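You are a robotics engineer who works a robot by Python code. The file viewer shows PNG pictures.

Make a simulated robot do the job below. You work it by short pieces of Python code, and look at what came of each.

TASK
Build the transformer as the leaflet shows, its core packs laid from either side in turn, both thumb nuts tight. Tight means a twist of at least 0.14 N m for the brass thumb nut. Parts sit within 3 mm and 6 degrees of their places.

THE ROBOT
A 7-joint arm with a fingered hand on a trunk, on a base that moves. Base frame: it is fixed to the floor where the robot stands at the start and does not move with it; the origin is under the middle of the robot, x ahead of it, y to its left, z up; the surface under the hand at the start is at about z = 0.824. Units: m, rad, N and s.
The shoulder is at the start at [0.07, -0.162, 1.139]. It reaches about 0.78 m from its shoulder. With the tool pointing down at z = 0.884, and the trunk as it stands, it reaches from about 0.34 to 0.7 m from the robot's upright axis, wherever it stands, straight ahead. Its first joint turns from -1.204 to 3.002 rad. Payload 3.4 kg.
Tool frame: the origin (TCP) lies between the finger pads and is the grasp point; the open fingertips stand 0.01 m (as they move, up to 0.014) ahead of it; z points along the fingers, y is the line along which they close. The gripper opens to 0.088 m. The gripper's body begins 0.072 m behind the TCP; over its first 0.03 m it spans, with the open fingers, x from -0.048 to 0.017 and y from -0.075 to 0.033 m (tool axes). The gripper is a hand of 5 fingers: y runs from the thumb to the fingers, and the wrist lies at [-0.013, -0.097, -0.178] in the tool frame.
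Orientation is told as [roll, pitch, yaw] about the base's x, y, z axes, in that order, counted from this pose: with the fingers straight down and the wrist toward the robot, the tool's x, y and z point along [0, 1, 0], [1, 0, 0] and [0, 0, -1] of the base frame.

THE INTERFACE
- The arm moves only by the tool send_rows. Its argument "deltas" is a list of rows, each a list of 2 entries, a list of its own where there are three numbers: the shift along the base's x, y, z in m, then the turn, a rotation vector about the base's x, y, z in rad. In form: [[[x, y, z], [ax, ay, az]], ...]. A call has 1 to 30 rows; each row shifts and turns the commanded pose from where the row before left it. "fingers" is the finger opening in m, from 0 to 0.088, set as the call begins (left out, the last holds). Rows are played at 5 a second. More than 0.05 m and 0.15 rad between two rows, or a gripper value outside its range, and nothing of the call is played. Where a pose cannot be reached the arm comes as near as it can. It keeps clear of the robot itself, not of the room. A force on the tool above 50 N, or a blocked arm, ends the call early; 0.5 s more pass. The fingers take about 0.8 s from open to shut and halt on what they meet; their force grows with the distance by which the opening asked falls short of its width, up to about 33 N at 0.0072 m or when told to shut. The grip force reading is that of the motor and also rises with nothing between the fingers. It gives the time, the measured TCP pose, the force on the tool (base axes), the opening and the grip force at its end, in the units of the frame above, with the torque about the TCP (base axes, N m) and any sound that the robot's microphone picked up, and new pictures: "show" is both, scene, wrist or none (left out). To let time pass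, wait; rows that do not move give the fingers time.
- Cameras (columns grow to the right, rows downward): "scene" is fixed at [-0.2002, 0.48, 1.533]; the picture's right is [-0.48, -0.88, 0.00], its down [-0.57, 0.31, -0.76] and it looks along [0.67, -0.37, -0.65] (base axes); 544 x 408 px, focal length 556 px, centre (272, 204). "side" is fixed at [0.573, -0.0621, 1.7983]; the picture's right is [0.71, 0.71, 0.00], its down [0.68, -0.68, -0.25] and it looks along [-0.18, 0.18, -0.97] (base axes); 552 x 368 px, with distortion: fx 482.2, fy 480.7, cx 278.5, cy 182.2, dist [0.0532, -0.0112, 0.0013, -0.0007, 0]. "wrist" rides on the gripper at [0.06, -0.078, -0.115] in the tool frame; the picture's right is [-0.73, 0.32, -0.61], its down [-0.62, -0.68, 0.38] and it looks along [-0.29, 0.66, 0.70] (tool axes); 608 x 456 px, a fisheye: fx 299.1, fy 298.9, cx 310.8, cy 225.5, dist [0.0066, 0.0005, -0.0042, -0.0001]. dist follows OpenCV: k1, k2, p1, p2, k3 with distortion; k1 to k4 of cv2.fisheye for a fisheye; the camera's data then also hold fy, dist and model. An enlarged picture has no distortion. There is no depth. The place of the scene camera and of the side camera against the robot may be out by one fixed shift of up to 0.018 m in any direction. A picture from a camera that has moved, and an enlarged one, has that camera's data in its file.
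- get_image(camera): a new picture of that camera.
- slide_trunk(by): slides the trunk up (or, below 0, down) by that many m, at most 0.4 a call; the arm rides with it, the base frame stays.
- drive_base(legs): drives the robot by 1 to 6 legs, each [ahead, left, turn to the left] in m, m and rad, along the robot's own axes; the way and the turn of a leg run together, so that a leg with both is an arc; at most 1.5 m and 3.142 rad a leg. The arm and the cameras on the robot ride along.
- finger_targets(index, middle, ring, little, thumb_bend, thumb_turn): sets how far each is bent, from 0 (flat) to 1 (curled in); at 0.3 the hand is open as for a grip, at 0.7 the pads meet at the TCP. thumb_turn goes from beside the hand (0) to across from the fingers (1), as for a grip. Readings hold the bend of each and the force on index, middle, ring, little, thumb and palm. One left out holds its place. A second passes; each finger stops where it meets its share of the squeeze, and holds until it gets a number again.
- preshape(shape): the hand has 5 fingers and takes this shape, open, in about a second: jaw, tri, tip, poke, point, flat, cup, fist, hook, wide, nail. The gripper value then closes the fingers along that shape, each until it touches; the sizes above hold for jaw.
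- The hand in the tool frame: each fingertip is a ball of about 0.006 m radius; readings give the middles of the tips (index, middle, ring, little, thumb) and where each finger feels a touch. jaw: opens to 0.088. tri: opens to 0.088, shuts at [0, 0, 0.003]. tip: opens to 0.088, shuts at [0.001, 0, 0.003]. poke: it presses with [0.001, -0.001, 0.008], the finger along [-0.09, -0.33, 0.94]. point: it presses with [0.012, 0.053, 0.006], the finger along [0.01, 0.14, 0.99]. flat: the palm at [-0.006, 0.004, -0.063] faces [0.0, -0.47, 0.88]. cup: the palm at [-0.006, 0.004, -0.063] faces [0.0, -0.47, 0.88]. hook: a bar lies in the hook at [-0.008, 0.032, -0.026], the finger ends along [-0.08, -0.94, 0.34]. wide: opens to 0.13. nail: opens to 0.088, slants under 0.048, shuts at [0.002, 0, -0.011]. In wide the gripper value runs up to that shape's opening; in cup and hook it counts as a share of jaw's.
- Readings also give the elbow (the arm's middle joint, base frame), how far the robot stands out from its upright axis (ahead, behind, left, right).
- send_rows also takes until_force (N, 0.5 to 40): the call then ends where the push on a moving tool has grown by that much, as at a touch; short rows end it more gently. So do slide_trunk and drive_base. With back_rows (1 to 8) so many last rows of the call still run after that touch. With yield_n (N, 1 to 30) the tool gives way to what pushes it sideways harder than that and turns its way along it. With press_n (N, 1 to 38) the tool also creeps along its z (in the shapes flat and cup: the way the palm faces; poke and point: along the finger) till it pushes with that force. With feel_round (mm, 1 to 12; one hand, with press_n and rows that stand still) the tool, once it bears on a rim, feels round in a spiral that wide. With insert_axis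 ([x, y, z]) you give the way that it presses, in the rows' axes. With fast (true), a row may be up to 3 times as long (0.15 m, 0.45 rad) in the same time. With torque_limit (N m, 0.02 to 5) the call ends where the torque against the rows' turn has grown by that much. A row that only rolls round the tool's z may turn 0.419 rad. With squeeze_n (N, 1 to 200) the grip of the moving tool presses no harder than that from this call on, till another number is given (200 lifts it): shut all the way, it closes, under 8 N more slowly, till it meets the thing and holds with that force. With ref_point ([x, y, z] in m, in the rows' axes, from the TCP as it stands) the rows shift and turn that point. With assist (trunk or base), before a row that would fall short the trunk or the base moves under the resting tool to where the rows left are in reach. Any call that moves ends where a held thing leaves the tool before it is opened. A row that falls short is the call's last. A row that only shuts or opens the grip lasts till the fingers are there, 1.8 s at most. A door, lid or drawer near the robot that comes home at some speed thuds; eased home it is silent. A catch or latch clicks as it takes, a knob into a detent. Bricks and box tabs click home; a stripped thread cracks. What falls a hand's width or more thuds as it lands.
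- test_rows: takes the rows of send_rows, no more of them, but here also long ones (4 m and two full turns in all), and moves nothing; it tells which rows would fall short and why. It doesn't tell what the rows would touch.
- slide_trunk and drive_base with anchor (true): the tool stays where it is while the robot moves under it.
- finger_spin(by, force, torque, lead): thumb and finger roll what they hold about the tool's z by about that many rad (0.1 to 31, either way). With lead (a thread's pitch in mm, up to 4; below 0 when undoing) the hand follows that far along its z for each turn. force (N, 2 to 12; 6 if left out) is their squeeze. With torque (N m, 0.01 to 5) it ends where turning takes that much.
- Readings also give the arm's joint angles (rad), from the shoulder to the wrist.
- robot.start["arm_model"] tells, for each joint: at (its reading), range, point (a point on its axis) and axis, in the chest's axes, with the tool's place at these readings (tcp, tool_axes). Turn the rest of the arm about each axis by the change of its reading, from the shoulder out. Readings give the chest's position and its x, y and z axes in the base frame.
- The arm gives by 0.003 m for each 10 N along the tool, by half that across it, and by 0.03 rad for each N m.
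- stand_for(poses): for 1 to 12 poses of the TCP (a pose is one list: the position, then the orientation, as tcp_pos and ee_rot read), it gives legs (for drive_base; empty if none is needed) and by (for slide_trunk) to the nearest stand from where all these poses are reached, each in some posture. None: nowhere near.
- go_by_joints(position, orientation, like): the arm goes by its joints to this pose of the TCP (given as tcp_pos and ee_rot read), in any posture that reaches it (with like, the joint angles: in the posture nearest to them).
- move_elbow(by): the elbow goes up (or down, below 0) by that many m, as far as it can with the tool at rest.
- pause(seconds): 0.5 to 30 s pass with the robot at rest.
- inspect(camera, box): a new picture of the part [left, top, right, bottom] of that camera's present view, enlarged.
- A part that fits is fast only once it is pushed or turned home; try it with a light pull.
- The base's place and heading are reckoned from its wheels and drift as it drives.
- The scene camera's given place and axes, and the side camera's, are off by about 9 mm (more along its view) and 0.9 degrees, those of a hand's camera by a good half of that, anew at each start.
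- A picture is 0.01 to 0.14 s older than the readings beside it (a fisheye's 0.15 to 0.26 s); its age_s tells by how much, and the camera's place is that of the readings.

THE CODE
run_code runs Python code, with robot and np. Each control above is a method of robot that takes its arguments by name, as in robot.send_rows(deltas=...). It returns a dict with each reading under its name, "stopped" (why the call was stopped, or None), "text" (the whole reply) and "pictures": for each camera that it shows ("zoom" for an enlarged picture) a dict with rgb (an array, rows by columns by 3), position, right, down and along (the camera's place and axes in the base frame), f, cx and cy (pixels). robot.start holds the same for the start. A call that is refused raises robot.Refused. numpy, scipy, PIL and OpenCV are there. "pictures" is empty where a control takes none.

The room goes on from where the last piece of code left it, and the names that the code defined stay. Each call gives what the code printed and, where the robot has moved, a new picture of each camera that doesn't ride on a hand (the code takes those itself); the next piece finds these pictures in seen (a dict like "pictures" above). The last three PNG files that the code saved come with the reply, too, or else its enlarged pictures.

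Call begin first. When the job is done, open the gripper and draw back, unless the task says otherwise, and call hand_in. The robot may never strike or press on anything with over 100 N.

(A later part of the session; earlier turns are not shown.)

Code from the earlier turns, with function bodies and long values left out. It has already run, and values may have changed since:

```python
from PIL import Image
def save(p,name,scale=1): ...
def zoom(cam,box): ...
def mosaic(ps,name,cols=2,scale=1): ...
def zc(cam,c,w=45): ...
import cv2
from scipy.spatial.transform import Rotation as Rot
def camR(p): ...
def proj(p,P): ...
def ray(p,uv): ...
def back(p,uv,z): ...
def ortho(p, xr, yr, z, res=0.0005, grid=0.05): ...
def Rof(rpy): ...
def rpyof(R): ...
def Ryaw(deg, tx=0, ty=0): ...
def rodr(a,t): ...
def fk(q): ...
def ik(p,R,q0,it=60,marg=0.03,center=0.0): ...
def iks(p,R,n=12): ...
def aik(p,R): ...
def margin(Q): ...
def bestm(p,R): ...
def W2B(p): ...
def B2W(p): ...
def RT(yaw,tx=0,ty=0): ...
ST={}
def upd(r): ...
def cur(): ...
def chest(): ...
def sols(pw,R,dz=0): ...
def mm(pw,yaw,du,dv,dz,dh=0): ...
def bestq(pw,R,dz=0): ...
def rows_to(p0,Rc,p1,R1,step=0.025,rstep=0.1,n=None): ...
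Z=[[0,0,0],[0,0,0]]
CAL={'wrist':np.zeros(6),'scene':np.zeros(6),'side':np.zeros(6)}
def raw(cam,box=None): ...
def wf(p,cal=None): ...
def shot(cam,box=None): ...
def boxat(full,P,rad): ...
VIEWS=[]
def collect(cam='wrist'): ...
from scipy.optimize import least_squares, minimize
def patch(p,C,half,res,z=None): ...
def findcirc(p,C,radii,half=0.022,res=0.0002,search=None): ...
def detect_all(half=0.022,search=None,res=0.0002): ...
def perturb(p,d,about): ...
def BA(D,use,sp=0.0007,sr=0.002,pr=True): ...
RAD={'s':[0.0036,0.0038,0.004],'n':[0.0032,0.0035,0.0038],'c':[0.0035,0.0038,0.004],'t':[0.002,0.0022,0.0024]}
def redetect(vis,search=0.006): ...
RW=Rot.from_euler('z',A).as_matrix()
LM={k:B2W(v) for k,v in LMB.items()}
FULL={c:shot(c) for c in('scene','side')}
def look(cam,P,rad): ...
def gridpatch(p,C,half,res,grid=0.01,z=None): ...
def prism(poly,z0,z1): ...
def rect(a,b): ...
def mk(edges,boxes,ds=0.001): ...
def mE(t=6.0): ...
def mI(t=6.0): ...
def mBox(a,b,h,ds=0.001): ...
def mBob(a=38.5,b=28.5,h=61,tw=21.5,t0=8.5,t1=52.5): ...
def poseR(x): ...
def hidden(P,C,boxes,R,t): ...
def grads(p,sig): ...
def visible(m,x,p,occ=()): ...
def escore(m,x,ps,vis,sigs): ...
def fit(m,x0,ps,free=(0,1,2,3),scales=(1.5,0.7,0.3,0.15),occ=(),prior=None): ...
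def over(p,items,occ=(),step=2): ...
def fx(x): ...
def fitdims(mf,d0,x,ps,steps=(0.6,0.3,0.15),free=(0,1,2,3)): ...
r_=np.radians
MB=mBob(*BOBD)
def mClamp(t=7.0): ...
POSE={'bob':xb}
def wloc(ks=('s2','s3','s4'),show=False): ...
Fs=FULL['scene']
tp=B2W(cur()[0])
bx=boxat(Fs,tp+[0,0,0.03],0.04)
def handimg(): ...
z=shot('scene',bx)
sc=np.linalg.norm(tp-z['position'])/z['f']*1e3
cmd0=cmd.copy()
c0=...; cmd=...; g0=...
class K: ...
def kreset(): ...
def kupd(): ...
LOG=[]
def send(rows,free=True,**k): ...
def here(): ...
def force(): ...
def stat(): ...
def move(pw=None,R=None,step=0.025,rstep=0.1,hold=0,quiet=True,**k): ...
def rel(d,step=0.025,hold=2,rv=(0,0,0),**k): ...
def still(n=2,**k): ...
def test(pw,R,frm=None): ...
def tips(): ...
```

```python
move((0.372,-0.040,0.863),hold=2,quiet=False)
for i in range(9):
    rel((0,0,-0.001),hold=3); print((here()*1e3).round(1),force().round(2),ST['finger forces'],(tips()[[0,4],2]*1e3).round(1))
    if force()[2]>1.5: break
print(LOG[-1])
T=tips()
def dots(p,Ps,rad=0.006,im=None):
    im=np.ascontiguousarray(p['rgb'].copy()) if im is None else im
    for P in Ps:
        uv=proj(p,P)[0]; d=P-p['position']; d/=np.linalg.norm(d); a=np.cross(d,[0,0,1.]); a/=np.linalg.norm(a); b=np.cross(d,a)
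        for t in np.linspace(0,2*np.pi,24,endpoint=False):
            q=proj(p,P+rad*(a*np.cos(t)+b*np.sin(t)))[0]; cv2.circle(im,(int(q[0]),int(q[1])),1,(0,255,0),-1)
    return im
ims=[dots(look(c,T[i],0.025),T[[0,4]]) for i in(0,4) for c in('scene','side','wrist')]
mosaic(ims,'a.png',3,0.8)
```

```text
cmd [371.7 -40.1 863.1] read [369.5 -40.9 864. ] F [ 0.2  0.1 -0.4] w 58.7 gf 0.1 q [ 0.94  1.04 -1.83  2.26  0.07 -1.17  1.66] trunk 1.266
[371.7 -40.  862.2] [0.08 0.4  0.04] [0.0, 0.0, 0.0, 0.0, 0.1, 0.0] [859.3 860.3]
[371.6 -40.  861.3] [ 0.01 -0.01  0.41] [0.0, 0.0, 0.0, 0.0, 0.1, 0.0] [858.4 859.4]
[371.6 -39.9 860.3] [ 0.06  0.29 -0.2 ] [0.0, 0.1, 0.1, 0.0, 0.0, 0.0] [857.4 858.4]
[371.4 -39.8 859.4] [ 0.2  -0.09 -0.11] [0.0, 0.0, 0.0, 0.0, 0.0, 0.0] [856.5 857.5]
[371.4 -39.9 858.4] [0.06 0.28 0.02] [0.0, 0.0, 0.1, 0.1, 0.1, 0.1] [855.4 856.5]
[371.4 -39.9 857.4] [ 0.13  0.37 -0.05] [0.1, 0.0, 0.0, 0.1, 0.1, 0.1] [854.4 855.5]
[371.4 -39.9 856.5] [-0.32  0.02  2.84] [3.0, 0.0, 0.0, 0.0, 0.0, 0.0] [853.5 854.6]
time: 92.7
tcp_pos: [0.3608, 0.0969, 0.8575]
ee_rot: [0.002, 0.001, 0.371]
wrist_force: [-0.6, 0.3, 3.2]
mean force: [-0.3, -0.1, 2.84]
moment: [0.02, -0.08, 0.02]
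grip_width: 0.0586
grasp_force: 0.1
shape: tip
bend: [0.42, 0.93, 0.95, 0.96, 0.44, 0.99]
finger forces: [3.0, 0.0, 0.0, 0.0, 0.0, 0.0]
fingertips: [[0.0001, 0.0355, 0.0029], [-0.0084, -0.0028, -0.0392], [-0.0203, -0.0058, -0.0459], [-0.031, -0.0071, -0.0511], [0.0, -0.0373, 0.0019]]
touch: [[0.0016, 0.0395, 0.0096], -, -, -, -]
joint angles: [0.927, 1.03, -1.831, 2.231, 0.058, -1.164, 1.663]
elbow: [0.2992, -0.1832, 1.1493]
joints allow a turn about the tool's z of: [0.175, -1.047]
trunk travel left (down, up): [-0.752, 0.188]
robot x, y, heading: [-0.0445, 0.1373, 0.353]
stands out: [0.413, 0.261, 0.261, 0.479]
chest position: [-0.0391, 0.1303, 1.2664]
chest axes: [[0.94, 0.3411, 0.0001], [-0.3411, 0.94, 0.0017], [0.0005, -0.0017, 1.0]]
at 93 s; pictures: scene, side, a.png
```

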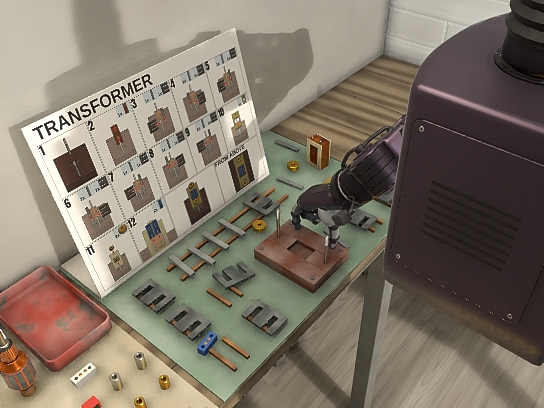

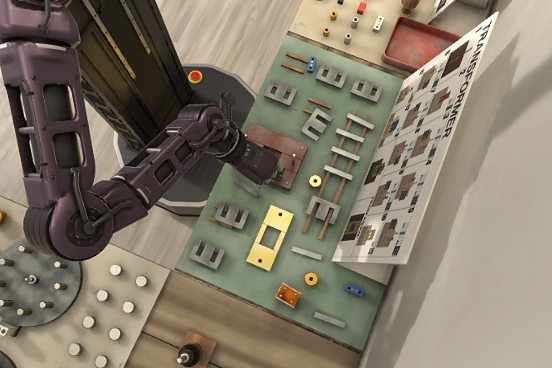

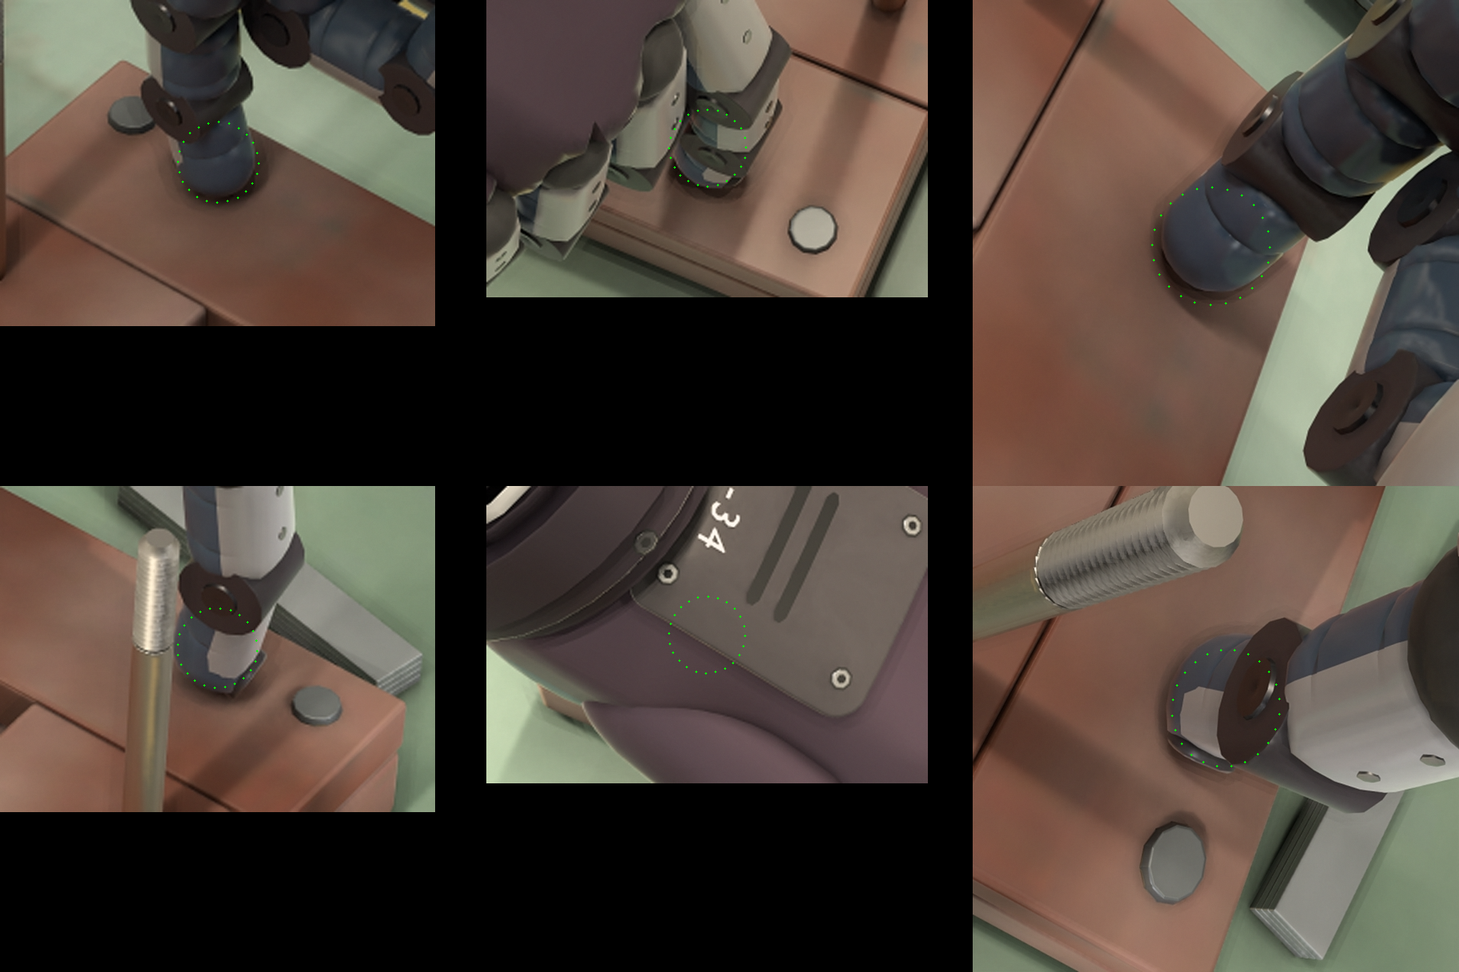

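```python
ZP=0.8478; ZM=0.8249
move((0.372,-0.045,0.95),quiet=False)
wvs=[v['full'] for v in VIEWS if v['full']['cam']=='wrist']
cn=np.array([f['tR'].T@(f['position']-f['tp']) for f in wvs]); print(cn.mean(0),cn.std(0))
rn=Rot.from_matrix([f['tR'].T@camR(f).T for f in wvs]); print(np.degrees((rn*rn.mean().inv()).as_rotvec().std(0)))
CN=cn.mean(0)+CAL['wrist'][:3]; RN=cv2.Rodrigues(CAL['wrist'][3:])[0]@rn.mean().as_matrix()
def shot(cam,box=None):
    p=wf(raw(cam,box))
    if cam=='wrist':
        p['given']=p['position'].copy(); p['position']=B2W(K.p+K.R@CN); p['right'],p['down'],p['along']=(RW.T@K.R@RN).T; p['Kp']=here(); p['KR']=RW.T@K.R
    return p
def tri(obs):
    A_=[];b=[]
    for p,uv in obs:
        d=ray(p,uv)[0]; M=np.eye(3)-np.outer(d,d); A_.append(M); b.append(M@p['position'])
    return np.linalg.lstsq(np.vstack(A_),np.concatenate(b),rcond=None)[0]
print('armature tip',tri([(FULL['scene'],(416,84)),(FULL['side'],(181,360))]))
print('leaflet top right',tri([(FULL['scene'],(234,28)),(FULL['side'],(406,264))]),'top left',tri([(FULL['scene'],(22,124)),(FULL['side'],(497,13))]))
print('leaflet bottom right',back(FULL['scene'],(270,174),ZM))
for dz in (0,-0.04,-0.08,-0.12):
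    print(dz,[round(mm(p,y,0,0,dz),2) for p,y in [((0.514,-0.2455,0.882),84),((0.514,-0.2455,0.97),84),((0.372,0,0.9),90),((0.372,0,0.99),90),((0.604,-0.2546,0.83),3),((0.604,-0.2546,0.83),93),((0.604,-0.2546,0.83),-87),((0.628,-0.186,0.834),3),((0.5166,-0.156,0.83),95)]])
```

```text
cmd [371.8 -45.  950.1] read [369.7 -45.2 950.9] F [ 0.4 -0.6 -0.2] w 60.1 gf 0.1 q [ 1.14  1.16 -1.76  2.49  0.33 -1.3   1.55] trunk 1.265
[ 0.0597 -0.078  -0.1149] [0.001  0.0009 0.0009]
[0.076  0.0811 0.0937]
armature tip [ 0.3973 -0.4036  0.9831]
leaflet top right [ 0.6418 -0.1506  1.1199] top left [0.6405 0.2643 1.1246]
leaflet bottom right [[ 0.5699 -0.1565  0.8249]]
0 [-9, np.float64(0.08), np.float64(0.55), np.float64(0.39), np.float64(0.62), -9, -9, np.float64(0.74), -9]
-0.04 [np.float64(0.06), np.float64(0.06), np.float64(0.47), np.float64(0.35), np.float64(0.84), -9, np.float64(0.39), np.float64(0.91), np.float64(0.19)]
-0.08 [np.float64(0.08), np.float64(0.04), np.float64(0.4), np.float64(0.33), np.float64(0.89), -9, np.float64(0.33), np.float64(0.86), np.float64(0.22)]
-0.12 [np.float64(0.07), np.float64(-0.02), np.float64(0.36), np.float64(0.33), np.float64(0.84), -9, np.float64(0.28), np.float64(0.78), np.float64(0.22)]
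at 94 s; pictures: scene, side
```

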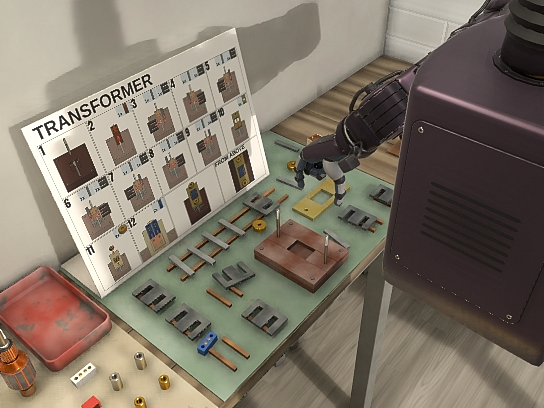

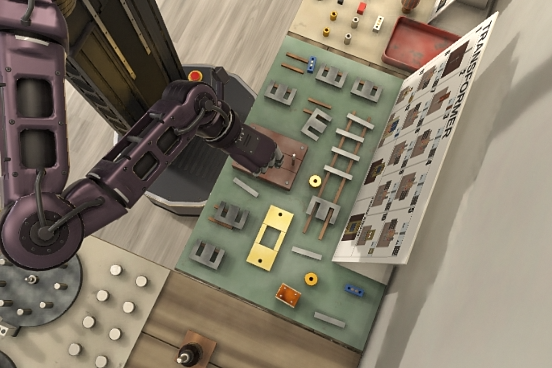

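```python
R=RT(43,0,35); pw=(0.43,0.03,1.0); print(test(pw,R)[:100]); move(pw,R,hold=2,quiet=False)
def toolview(p,plane='yz',half=(0.075,0.06),c=(0,-0.04),res=0.00025,off=0):
    a=np.arange(-half[0],half[0],res)+c[0]; b=np.arange(-half[1],half[1],res)+c[1]; Bq,Aq=np.meshgrid(b,a,indexing='ij')
    L=np.c_[np.full(Aq.size,off),Aq.ravel(),Bq.ravel()] if plane=='yz' else np.c_[Aq.ravel(),np.full(Aq.size,off),Bq.ravel()]
    uv=proj(p,B2W(K.p+L@K.R.T)).astype(np.float32).reshape(Aq.shape+(2,)); im=np.ascontiguousarray(cv2.remap(p['rgb'],uv[...,0],uv[...,1],cv2.INTER_LINEAR))
    for x in np.arange(np.ceil(a[0]*100),a[-1]*100)/100:
        j=int((x-a[0])/res); cv2.putText(im,f'{x*1e3:.0f}',(j-10,10),0,0.35,(255,0,0),1)
        for y in np.arange(np.ceil(b[0]*100),b[-1]*100)/100: cv2.drawMarker(im,(j,int((y-b[0])/res)),(255,0,0),0,4,1)
    for y in np.arange(np.ceil(b[0]*100),b[-1]*100)/100: cv2.putText(im,f'{y*1e3:.0f}',(0,int((y-b[0])/res)+4),0,0.35,(255,0,0),1)
    return im
ims=[]
for sh,w in [('tip',0.068),('tip',0.058),('tip',0.045),('nail',0.068),('nail',0.058),('nail',0.02)]:
    if ST['shape']!=sh: upd(robot.preshape(shape=sh))
    still(4,fingers=w); print(sh,w,ST['grip_width'],ST['fingertips'][0],ST['fingertips'][4])
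    im=toolview(look('scene',B2W(K.p+K.R@[0,0,-0.04]),0.085)); cv2.putText(im,f'{sh} {w}',(250,470),0,0.6,(0,255,0),1); ims.append(im)
mosaic(ims,'a.png',3)
```

```text
every row is in reach
fingertips at the last pose, as now bent (base frame): [[0.405, 0.216, 0.996],
cmd [ 430.1   30.  1000.1] read [ 431.    30.2 1000.6] F [ 0.  -0.1  0.1] w 60.1 gf 0.1 q [ 1.3   1.03 -1.67  1.84  2.08 -0.66 -0.16] trunk 1.269
tip 0.068 0.0669 [0.0008, 0.0398, 0.0034] [-0.0007, -0.0417, 0.0016]
tip 0.058 0.058 [0.0002, 0.0348, 0.0034] [0.0, -0.0356, 0.003]
tip 0.045 0.0431 [-0.0003, 0.0276, 0.0023] [0.0005, -0.0286, 0.0021]
nail 0.068 0.0679 [0.0003, 0.0405, 0.0013] [0.0002, -0.04, 0.0002]
nail 0.058 0.0584 [0.0001, 0.0356, -0.0053] [-0.0002, -0.0368, -0.005]
nail 0.02 0.0199 [0.0014, 0.0149, -0.0107] [0.0024, -0.0155, -0.0113]
at 107 s; pictures: scene, side, a.png
```

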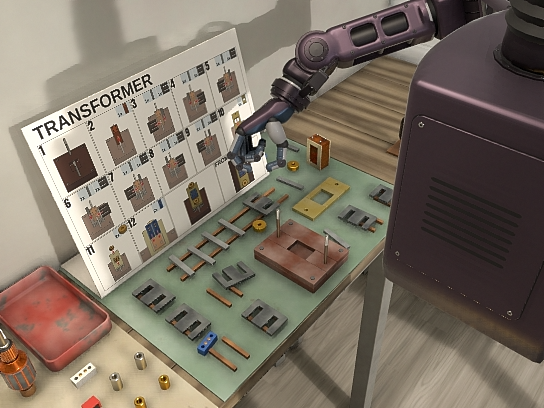

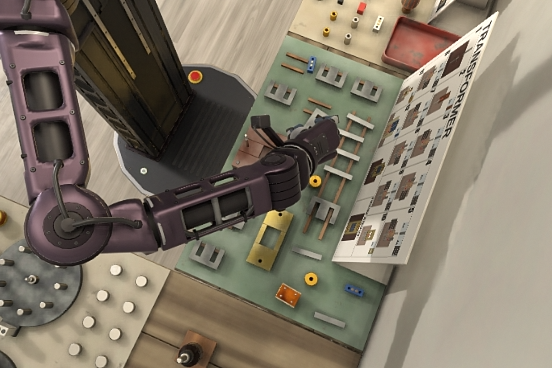

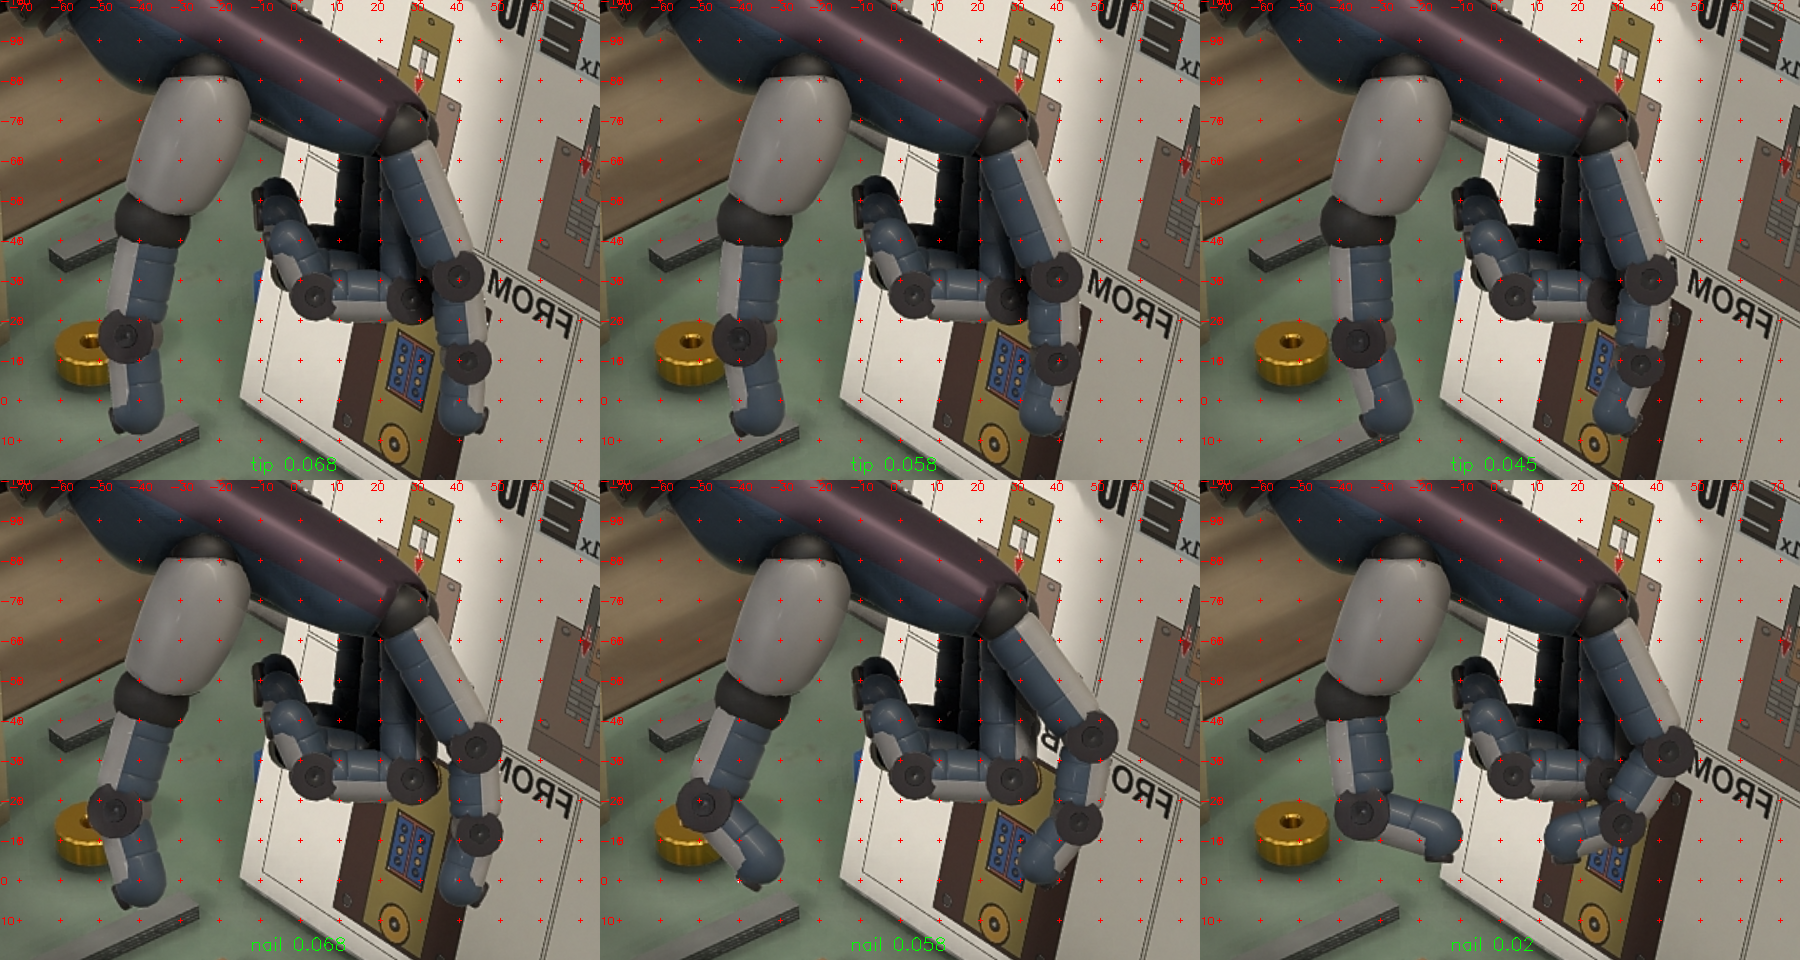

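```python
upd(robot.preshape(shape='tip'))
xb=POSE['bob']; yb=np.degrees(xb[3])
move((0.47,-0.1,1.0),RT(20),fingers=0.054)
G=np.array([xb[0]+0.0005,xb[1],xb[2]-0.0035])
print(test(G+[0,0,0.05],RT(yb))[:60]); move(G+[0,0,0.05],RT(yb),quiet=False)
move(G+[0,0,0.015],hold=1); move(G,step=0.005,hold=3,quiet=False)
print(tips()[[0,4]],ST['finger forces'])
def three(P,rad,items=(),tipdots=False,name='a.png',cams=('side','scene','wrist'),occ=()):
    ps=[look(c,P,rad) for c in cams]; ims=[over(p,items,occ) for p in ps]
    if tipdots: ims=[dots(p,tips()[[0,4]],im=im) for p,im in zip(ps,ims)]
    mosaic([cv2.resize(i,(int(i.shape[1]*450/i.shape[0]),450),interpolation=cv2.INTER_AREA) for i in ims],name,len(ims)); return ps
ps=three(G-[0,0,0.015],0.05,[(MB,xb)],True)
```

```text
every row is in reach
fingertips at the last pose, as now be
cmd [ 514.4 -245.6  932.8] read [ 514.8 -246.2  934.4] F [-0.4  0.8 -0.6] w 53.9 gf 0.1 q [ 1.38  1.25 -1.84  1.64  0.94 -0.61  0.87] trunk 1.259
cmd [ 514.4 -245.5  882.4] read [ 515.3 -246.2  880.4] F [-0.2  0.  -0. ] w 53.9 gf 0.0 q [ 1.23  1.18 -1.83  1.53  0.81 -0.5   0.98] trunk 1.259
[[ 0.547  -0.2483  0.8789]
 [ 0.4803 -0.2427  0.8798]] [0.0, 0.0, 0.1, 0.0, 0.1, 0.0]
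at 115 s; pictures: scene, side
```

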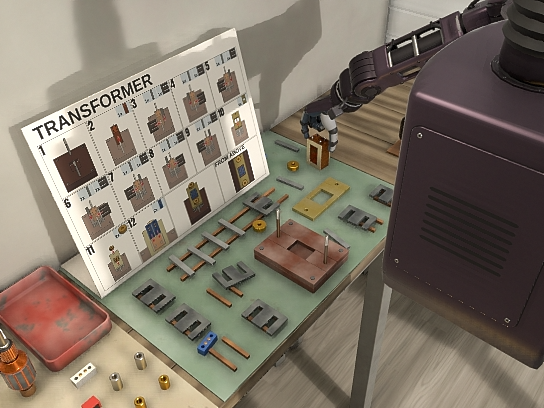

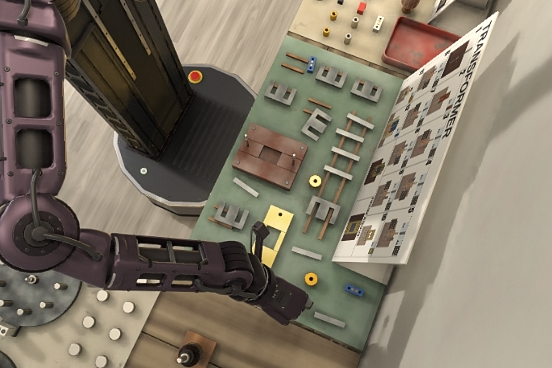

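View /workdir/runs/start0/a.png

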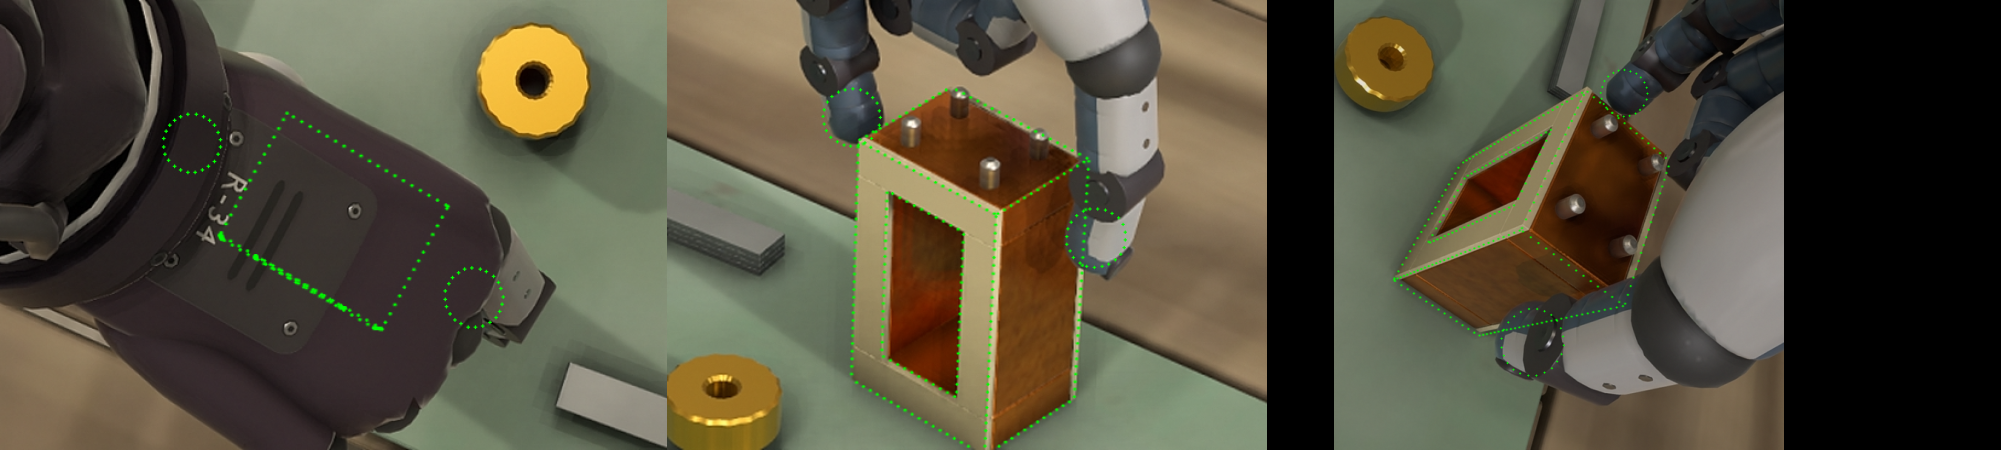

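```python
def three(P,rad,items=(),tipdots=False,name='a.png',cams=('scene','wrist'),occ=(),ps=None,h=520):
    if ps is None: ps=[look(c,P,rad) for c in cams]
    ims=[over(p,items,occ) for p in ps]
    if tipdots: ims=[dots(p,tips()[[0,4]],im=im) for p,im in zip(ps,ims)]
    if len(ims)>2: h=400
    im=np.hstack([cv2.resize(i,(int(i.shape[1]*h/i.shape[0]),h),interpolation=cv2.INTER_AREA if i.shape[0]>h else cv2.INTER_CUBIC) for i in ims])
    if im.shape[1]>1700: im=cv2.resize(im,(1700,int(h*1700/im.shape[1])),interpolation=cv2.INTER_AREA)
    Image.fromarray(im).save(name); return ps
def gstat(): print('w',round(ST['grip_width']*1e3,1),'gf',ST['grasp_force'],'ff',ST['finger forces'],'tips',(np.array(ST['fingertips'])[[0,4]]*1e3).round(1).tolist(),'touch',ST.get('touch'),'F',force().round(2))
still(3,fingers=0.043); still(6,fingers=0.0,squeeze_n=10); gstat()
rel((0,0,0.01),step=0.004,hold=5); gstat()
x0=xb+[0,0,0.01,0,0,0]; ps=[look(c,x0[:3]-[0,0,0.025],0.05) for c in('scene','wrist')]
x,s=fit(MB,x0,ps,free=range(6)); print(fx(x),s); three(None,0,[(MB,x)],ps=ps)
```

```text
w 33.1 gf 9.6 ff [9.6, 0.1, 0.0, 0.0, 9.8, 0.1] tips [[1.7, 20.9, 3.4], [0.2, -24.1, 2.3]] touch [[0.0009, 0.0176, 0.0035], None, None, None, [-0.0008, -0.0208, 0.0017]] F [-0.16 -0.28 -0.24]
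w 32.4 gf 9.9 ff [9.8, 0.0, 0.0, 0.0, 9.9, 0.0] tips [[0.7, 22.4, 3.1], [0.7, -23.4, 2.5]] touch [[0.0008, 0.0178, 0.0027], None, None, None, [0.001, -0.02, 0.0037]] F [-0.17  0.18 -1.74]
u 516.2 v -247.3 z 893.9 yaw -6.6 rx 2.0 ry 0.9 1.452750141566474
at 120 s; pictures: scene, side, a.png
```

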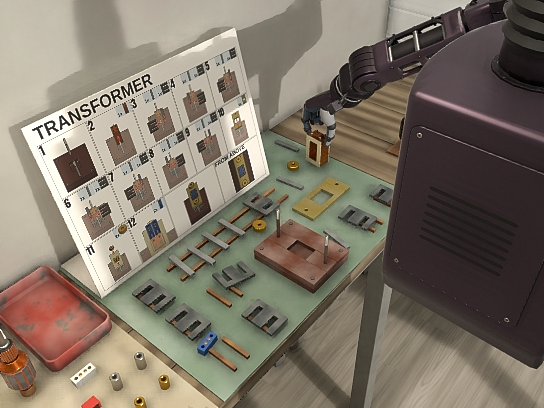

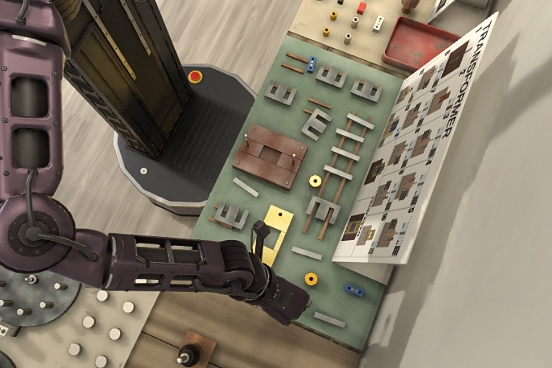

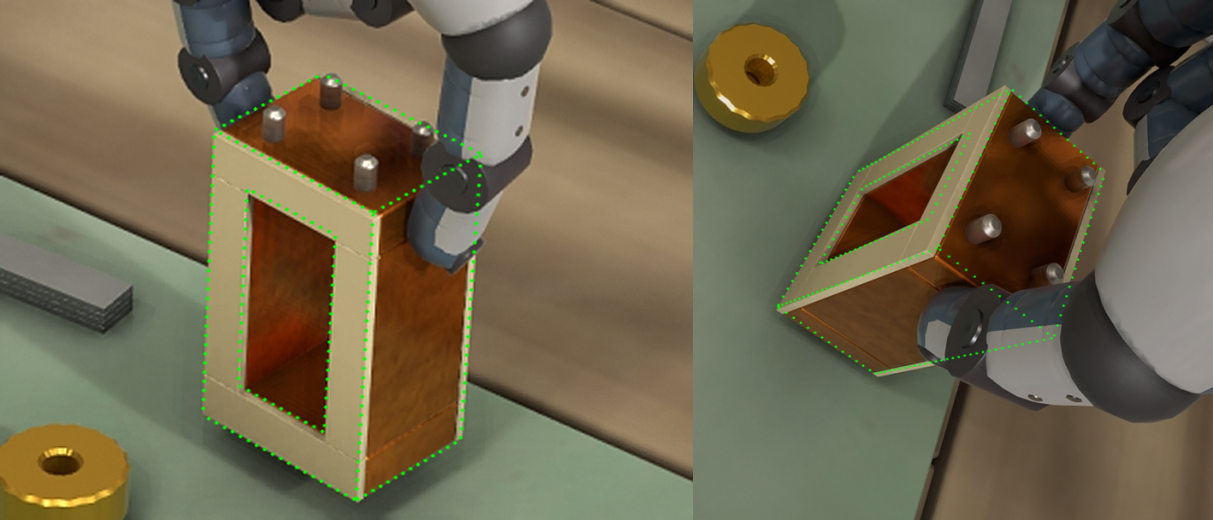

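```python
def attach(x):   # part pose -> pose in the commanded tool frame
    T=RW.T@K.R; K.hp=T.T@(x[:3]-here()); K.hR=T.T@poseR(x)
def R2x(p,R):
    e=Rot.from_matrix(R).as_euler('xyz'); return np.r_[p,e[2],e[0],e[1]]
def held():
    T=RW.T@K.R; return R2x(here()+T@K.hp,T@K.hR)
def tool_for(x):
    T=poseR(x)@K.hR.T; return x[:3]-T@K.hp,RW@T
attach(x); print(K.hp)
move((here()[0],here()[1],0.935),step=0.015)
move((0.45,-0.16,0.935),RT(0)); move((0.3726,-0.07,0.935),step=0.02)
move((0.3726,-0.004,0.935),step=0.015); move((0.3726,-0.004,0.918),step=0.008,hold=4,quiet=False); gstat()
def measure(m,c=(0,0,0),rad=0.045,cams=('scene','wrist'),occ=(),free=range(6),x0=None,show=True,scales=(1.5,0.7,0.3,0.15),name='a.png',att=True):
    x0=held() if x0 is None else x0; ps=[look(cm,x0[:3]+poseR(x0)@np.array(c),rad) for cm in cams]; K.ps=ps
    x,s=fit(m,x0,ps,free=free,occ=occ,scales=scales); print('  expected',fx(x0),'\n  measured',fx(x),'score',round(s,2))
    if att: attach(x)
    if show: three(None,0,[(m,x)],ps=ps,occ=occ,name=name)
    return x
x=measure(MB,(0,0,-0.035),0.055)
```

```text
[-0.0015  0.002  -0.0016]
cmd [372.6  -4.1 918.2] read [372.2  -4.9 920.2] F [ 0.  -0.2 -2.4] w 32.4 gf 9.7 q [ 1.21  0.94 -1.96  2.42  0.24 -1.39  1.74] trunk 1.261
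w 32.4 gf 9.7 ff [9.8, 0.0, 0.0, 0.1, 9.9, 0.0] tips [[0.7, 22.4, 3.1], [0.7, -23.4, 2.5]] touch [[0.0, 0.0184, 0.0034], None, None, None, [0.0004, -0.0197, 0.0032]] F [ 0.02 -0.17 -2.37]
  expected u 374.6 v -5.6 z 919.8 yaw -0.4 rx 1.9 ry 0.8 
  measured u 371.1 v -2.4 z 923.0 yaw -0.4 rx -0.2 ry -0.8 score 1.86
at 127 s; pictures: scene, side, a.png
```

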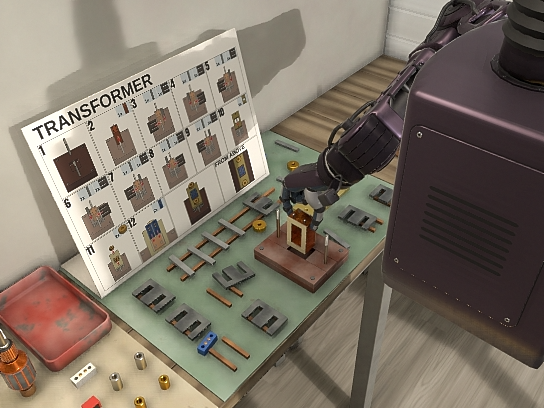

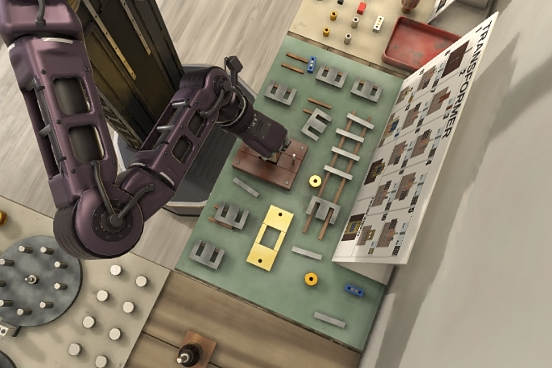

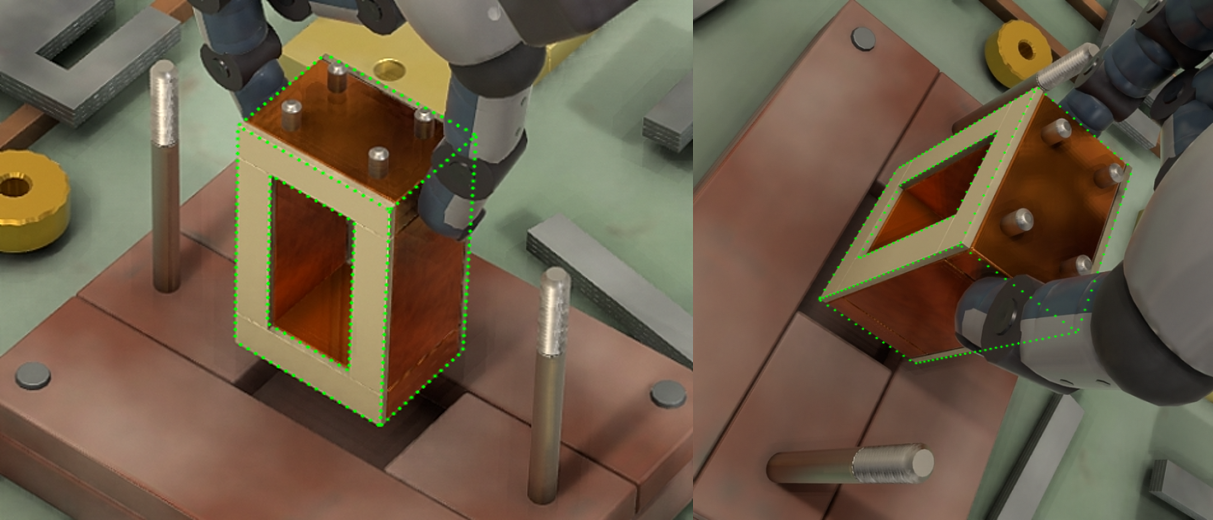

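```python
K.dc=np.zeros(6); K.dct=None
def shot(cam,box=None):
    p=wf(raw(cam,box))
    if cam=='wrist':
        p['given']=p['position'].copy(); p['position']=B2W(K.p+K.R@CN); p['right'],p['down'],p['along']=(RW.T@K.R@RN).T
        if K.dct==len(LOG): p=perturb(p,K.dc,here())
    return p
def wcal(ks=('s1','s2','s3','s4','t1','t2'),show=None,search=0.005):
    K.dct=None; F=shot('wrist'); obs=[]; ims=[]
    for k in ks:
        uv=proj(F,LM[k])[0]
        if not(12<uv[0]<596 and 12<uv[1]<444) or np.hypot(uv[0]-310,uv[1]-225)>305: continue
        b=boxat(F,LM[k],0.014)
        if b is None: continue
        p=shot('wrist',b); P,r,s,im=findcirc(p,LM[k],RAD[k[0]][1:] if k[0]!='t' else [0.002,0.0021],0.01,0.0001,search)
        cv2.putText(im,f'{k} {s:.1f}',(2,14),0,0.5,(255,255,255),1); ims.append(im)
        if s>2.0: obs.append((k,p,proj(p,P)[0]))
    def res(d,obs):
        o=[np.cross(ray(perturb(p,d,here()),uv)[0],LM[k]-perturb(p,d,here())['position'])/0.00015 for k,p,uv in obs]
        return np.r_[np.ravel(o),d[:3]/0.001,d[3:]/0.003]
    while obs:
        s=least_squares(res,np.zeros(6),args=(obs,),x_scale=1e-3,loss='soft_l1'); e=np.linalg.norm(res(s.x,obs)[:-6].reshape(-1,3),axis=1)*0.15
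        if e.max()<0.45: break
        obs.pop(int(e.argmax()))
    if show: mosaic(ims,show,len(ims))
    if len(obs)<2: print('  wcal failed'); return
    K.dc=s.x; K.dct=len(LOG); print('  wcal',[o[0] for o in obs],'res',e.round(2),'tool true-cmd',(s.x[:3]*1e3).round(2),np.degrees(s.x[3:]).round(2))
wcal(show='b.png')
x=measure(MB,(0,0,-0.035),0.055)
for p in K.ps: print(p['cam'],fx(fit(MB,x,[p],free=range(6),scales=(0.3,0.15))[0]))
def mPocket(a=39.8,b=29.8): return mk(prism(rect(a/2,b/2),0,0)[0::3],[],0.0005)
pk=[wf(VIEWS[i]['z']['t2']) for i in (0,)]
```

```text
wcal ['s1', 's3', 's4', 't1', 't2'] res [0.   0.05 0.16 0.03 0.15] tool true-cmd [-0.4  -0.16  0.39] [-0.31 -0.12  0.09]
  expected u 371.1 v -2.4 z 923.0 yaw -0.4 rx -0.2 ry -0.8 
  measured u 371.8 v -3.2 z 922.2 yaw -0.3 rx -0.3 ry -0.6 score 1.88
scene u 371.7 v -3.1 z 922.2 yaw -0.3 rx -0.2 ry -0.7
wrist u 371.5 v -3.0 z 922.6 yaw -0.3 rx -0.4 ry -0.6
at 127 s; pictures: b.png, a.png
```

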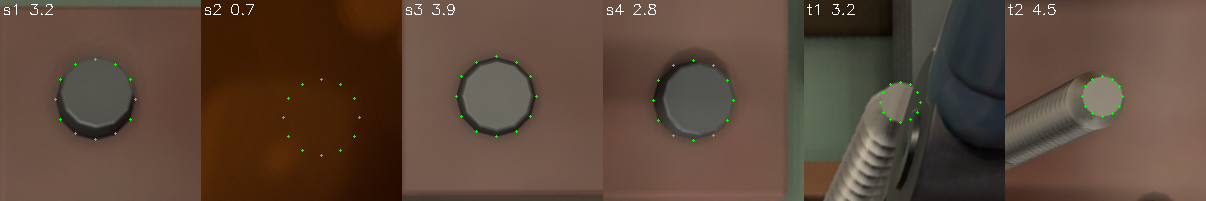

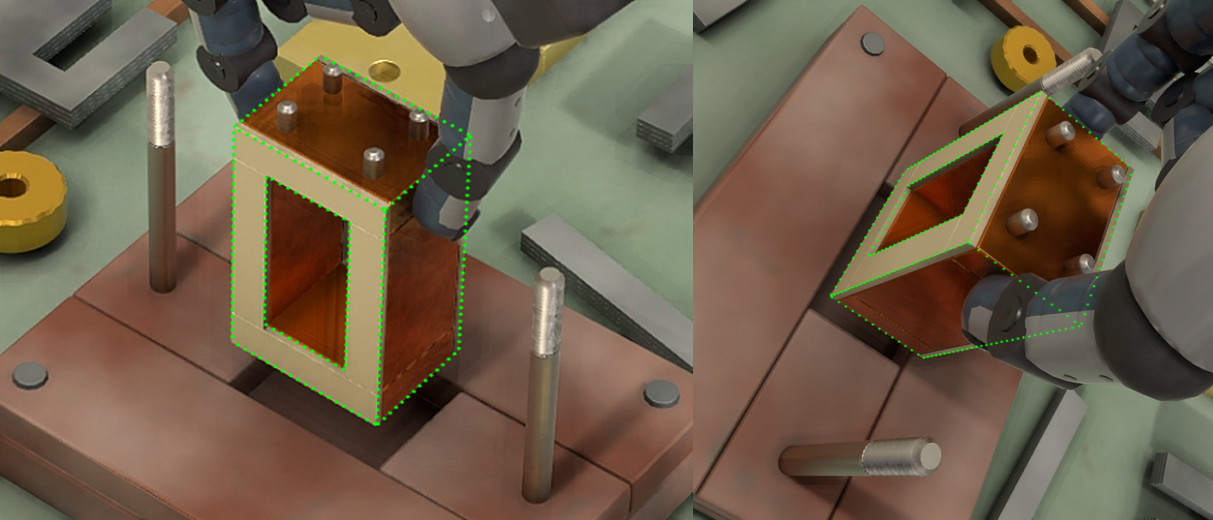

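```python
CU,CV=0.3725,-0.0041
p,R=tool_for(np.array([CU,CV,ZP+0.0612+0.002,0,0,0])); move(p,R,step=0.004,hold=3,quiet=False)
wcal(); x=measure(MB,(0,0,-0.035),0.055); print('bottom',x[:3]+poseR(x)@[0,0,-0.0612])
```

```text
cmd [373.2  -5.  906.9] read [372.5  -5.4 905.9] F [ 0.4 -0.2 -2.2] w 32.4 gf 9.8 q [ 1.18  0.93 -1.96  2.39  0.22 -1.36  1.74] trunk 1.261
  wcal ['s1', 's3', 's4', 't2'] res [0.05 0.07 0.11 0.12] tool true-cmd [-0.77  0.76 -0.74] [-0.36  0.   -0.07]
  expected u 372.4 v -4.1 z 910.9 yaw -0.0 rx -0.0 ry -0.0 
  measured u 371.7 v -3.0 z 910.4 yaw -0.3 rx -0.3 ry 0.3 score 1.87
bottom [ 0.3714 -0.0033  0.8492]
at 129 s; pictures: scene, side, a.png
```

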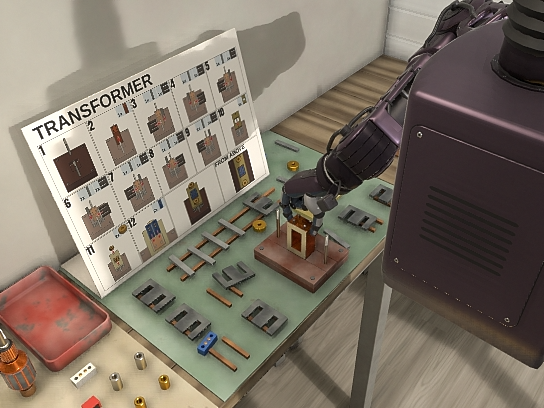

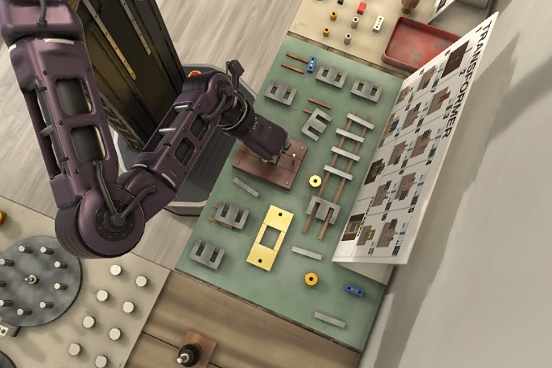

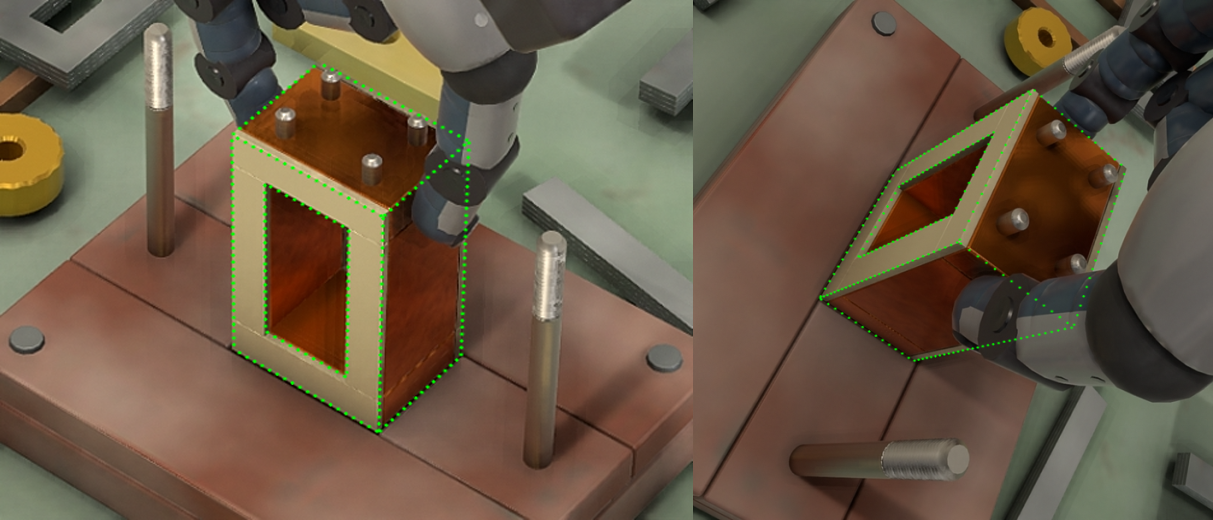

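```python
def creep(d,n,fmax,hold=3,base=None,pr=True,axis=None):
    d=np.array(d,float); F0=force() if base is None else base; ax=-d/np.linalg.norm(d) if axis is None else axis
    for i in range(n):
        r=rel(d,hold=hold,free=False); F=force()-F0
        if pr: print('   ',(here()*1e3).round(1),'dF',F.round(1),'ff',[ST['finger forces'][j] for j in(0,4)])
        if F@ax>fmax or np.linalg.norm(F)>fmax+4 or r['stopped']: return True
    return False
rel((0.0010,-0.0007,0),rv=(0,0,r_(0.3)),hold=5)
F0=force(); print(F0)
creep((0,0,-0.0015),9,3.5)
wcal(); x=measure(MB,(0,0,-0.035),0.055); print('bottom',x[:3]+poseR(x)@[0,0,-0.0612])
```

```text
[-0.0841  0.2257 -2.08  ]
    [374.2  -5.6 905.4] dF [ 0.1 -0.4 -0.2] ff [9.3, 9.5]
    [374.2  -5.6 903.9] dF [-0.1 -0.2  0.1] ff [9.5, 9.4]
    [374.2  -5.6 902.4] dF [-0.3 -0.3  0.3] ff [9.6, 9.3]
    [374.2  -5.6 900.9] dF [ 0.6 -0.1 -0. ] ff [9.5, 9.3]
    [374.2  -5.6 899.4] dF [-0.3 -0.1  0.3] ff [9.3, 9.6]
    [374.2  -5.6 897.9] dF [-0.2 -0.2  0.1] ff [9.5, 9.5]
    [374.2  -5.6 896.4] dF [0.  0.2 1.3] ff [9.5, 9.9]
    [374.2  -5.6 894.9] dF [-0.3  0.8  3.3] ff [9.9, 10.0]
    [374.2  -5.6 893.4] dF [-1.1  1.   6.8] ff [10.0, 10.7]
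  wcal ['s1', 's3', 's4', 't2'] res [0.1  0.08 0.14 0.18] tool true-cmd [-0.98  0.57  1.56] [-0.17 -0.17  0.11]
  expected u 372.8 v -3.6 z 896.9 yaw -0.0 rx -0.3 ry 0.3 
  measured u 373.2 v -4.2 z 899.8 yaw 1.2 rx -0.9 ry -0.5 score 1.75
bottom [ 0.3738 -0.0052  0.8386]
at 138 s; pictures: scene, side, a.png
```

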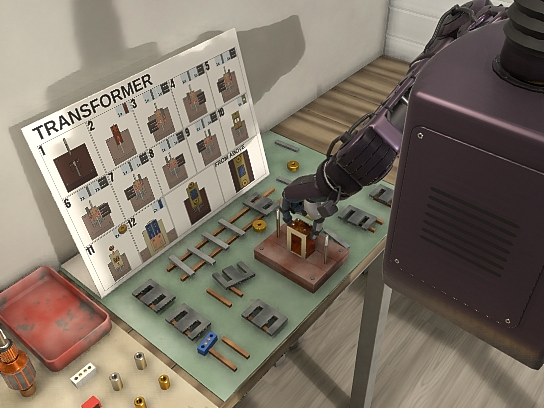

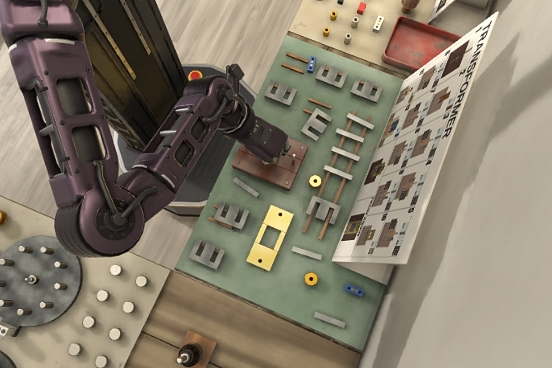

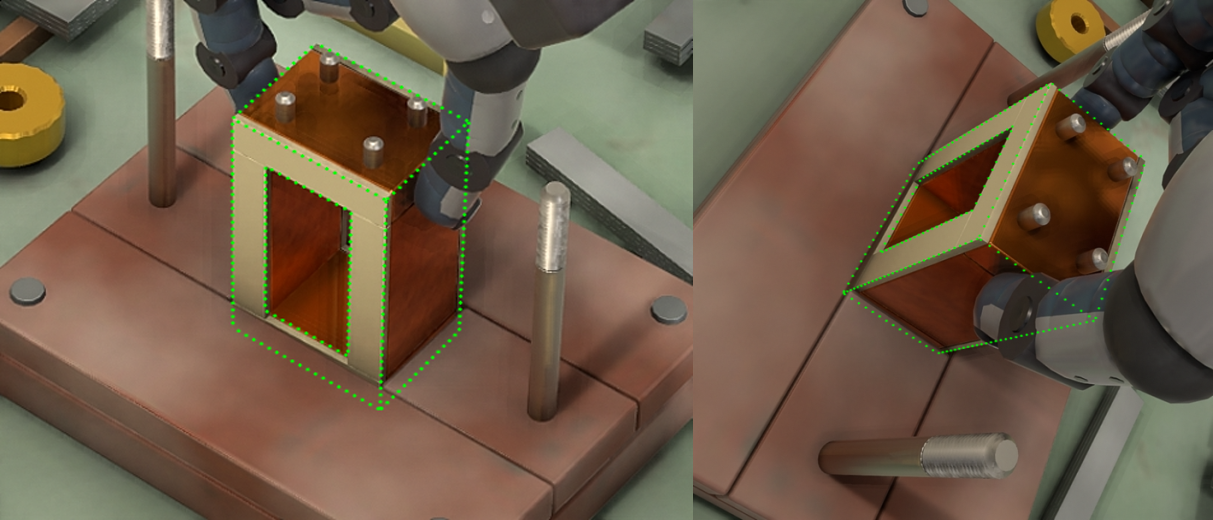

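```python
rel((0,0,0.002),hold=1,free=False); still(5,fingers=0.045); gstat()
rel((0,0,0.03),step=0.006,hold=0); move((0.40,-0.06,0.96),RT(30)); move((0.40,-0.1,0.97),RT(60),hold=3,quiet=False)
def mBob2(a=38.5,b=28.4,h=51.6,tw=21.5,t0=8.45): 
    e=prism(rect(a/2,b/2),-h,0)
    for s in(-1,1):
        c=[(-tw/2,s*b/2,-h),(-tw/2,s*b/2,-t0),(tw/2,s*b/2,-t0),(tw/2,s*b/2,-h)]
        e+=[(c[i],c[i+1],1.0) for i in range(3)]
    return mk(e,[[(-a/2,-b/2,-h),(a/2,b/2,0)]])
MB2=mBob2(); wcal()
x=measure(MB2,(0,0,-0.025),0.042,cams=('side','scene','wrist'),x0=np.array([CU,CV,0.8995,0,0,0]),att=False)
d,xB,s=fitdims(mBob2,[38.5,28.4,51.6,21.5,8.45],x,K.ps,steps=(0.3,0.15,0.1)); print(d,fx(xB))
three(None,0,[(mBob2(*d),xB)],ps=K.ps[1:],name='b.png',h=700);
```

```text
w 44.6 gf 0.0 ff [0.0, 0.0, 0.0, 0.0, 0.1, 0.0] tips [[-0.2, 27.2, 2.8], [0.6, -28.7, 2.4]] touch None F [-0.18  0.11  0.21]
cmd [ 399.9 -100.   969.8] read [ 398.7 -100.   967.7] F [ 0.2 -0.2 -0.2] w 44.6 gf 0.0 q [ 1.75  1.35 -2.18  2.06  1.76 -0.58 -0.58] trunk 1.255
  wcal ['s1', 's2', 's3', 's4', 't1', 't2'] res [0.08 0.11 0.04 0.12 0.02 0.06] tool true-cmd [-1.14 -0.24 -0.14] [ 0.03 -0.01  0.14]
  expected u 372.5 v -4.1 z 899.5 yaw 0.0 rx 0.0 ry 0.0 
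  measured u 372.7 v -4.0 z 900.2 yaw 1.1 rx -0.3 ry -0.1 score 1.83
[38.45 28.7  52.2  21.2   8.55] u 372.7 v -4.0 z 900.2 yaw 1.2 rx -0.3 ry -0.1
at 146 s; pictures: scene, side, a.png, b.png
```

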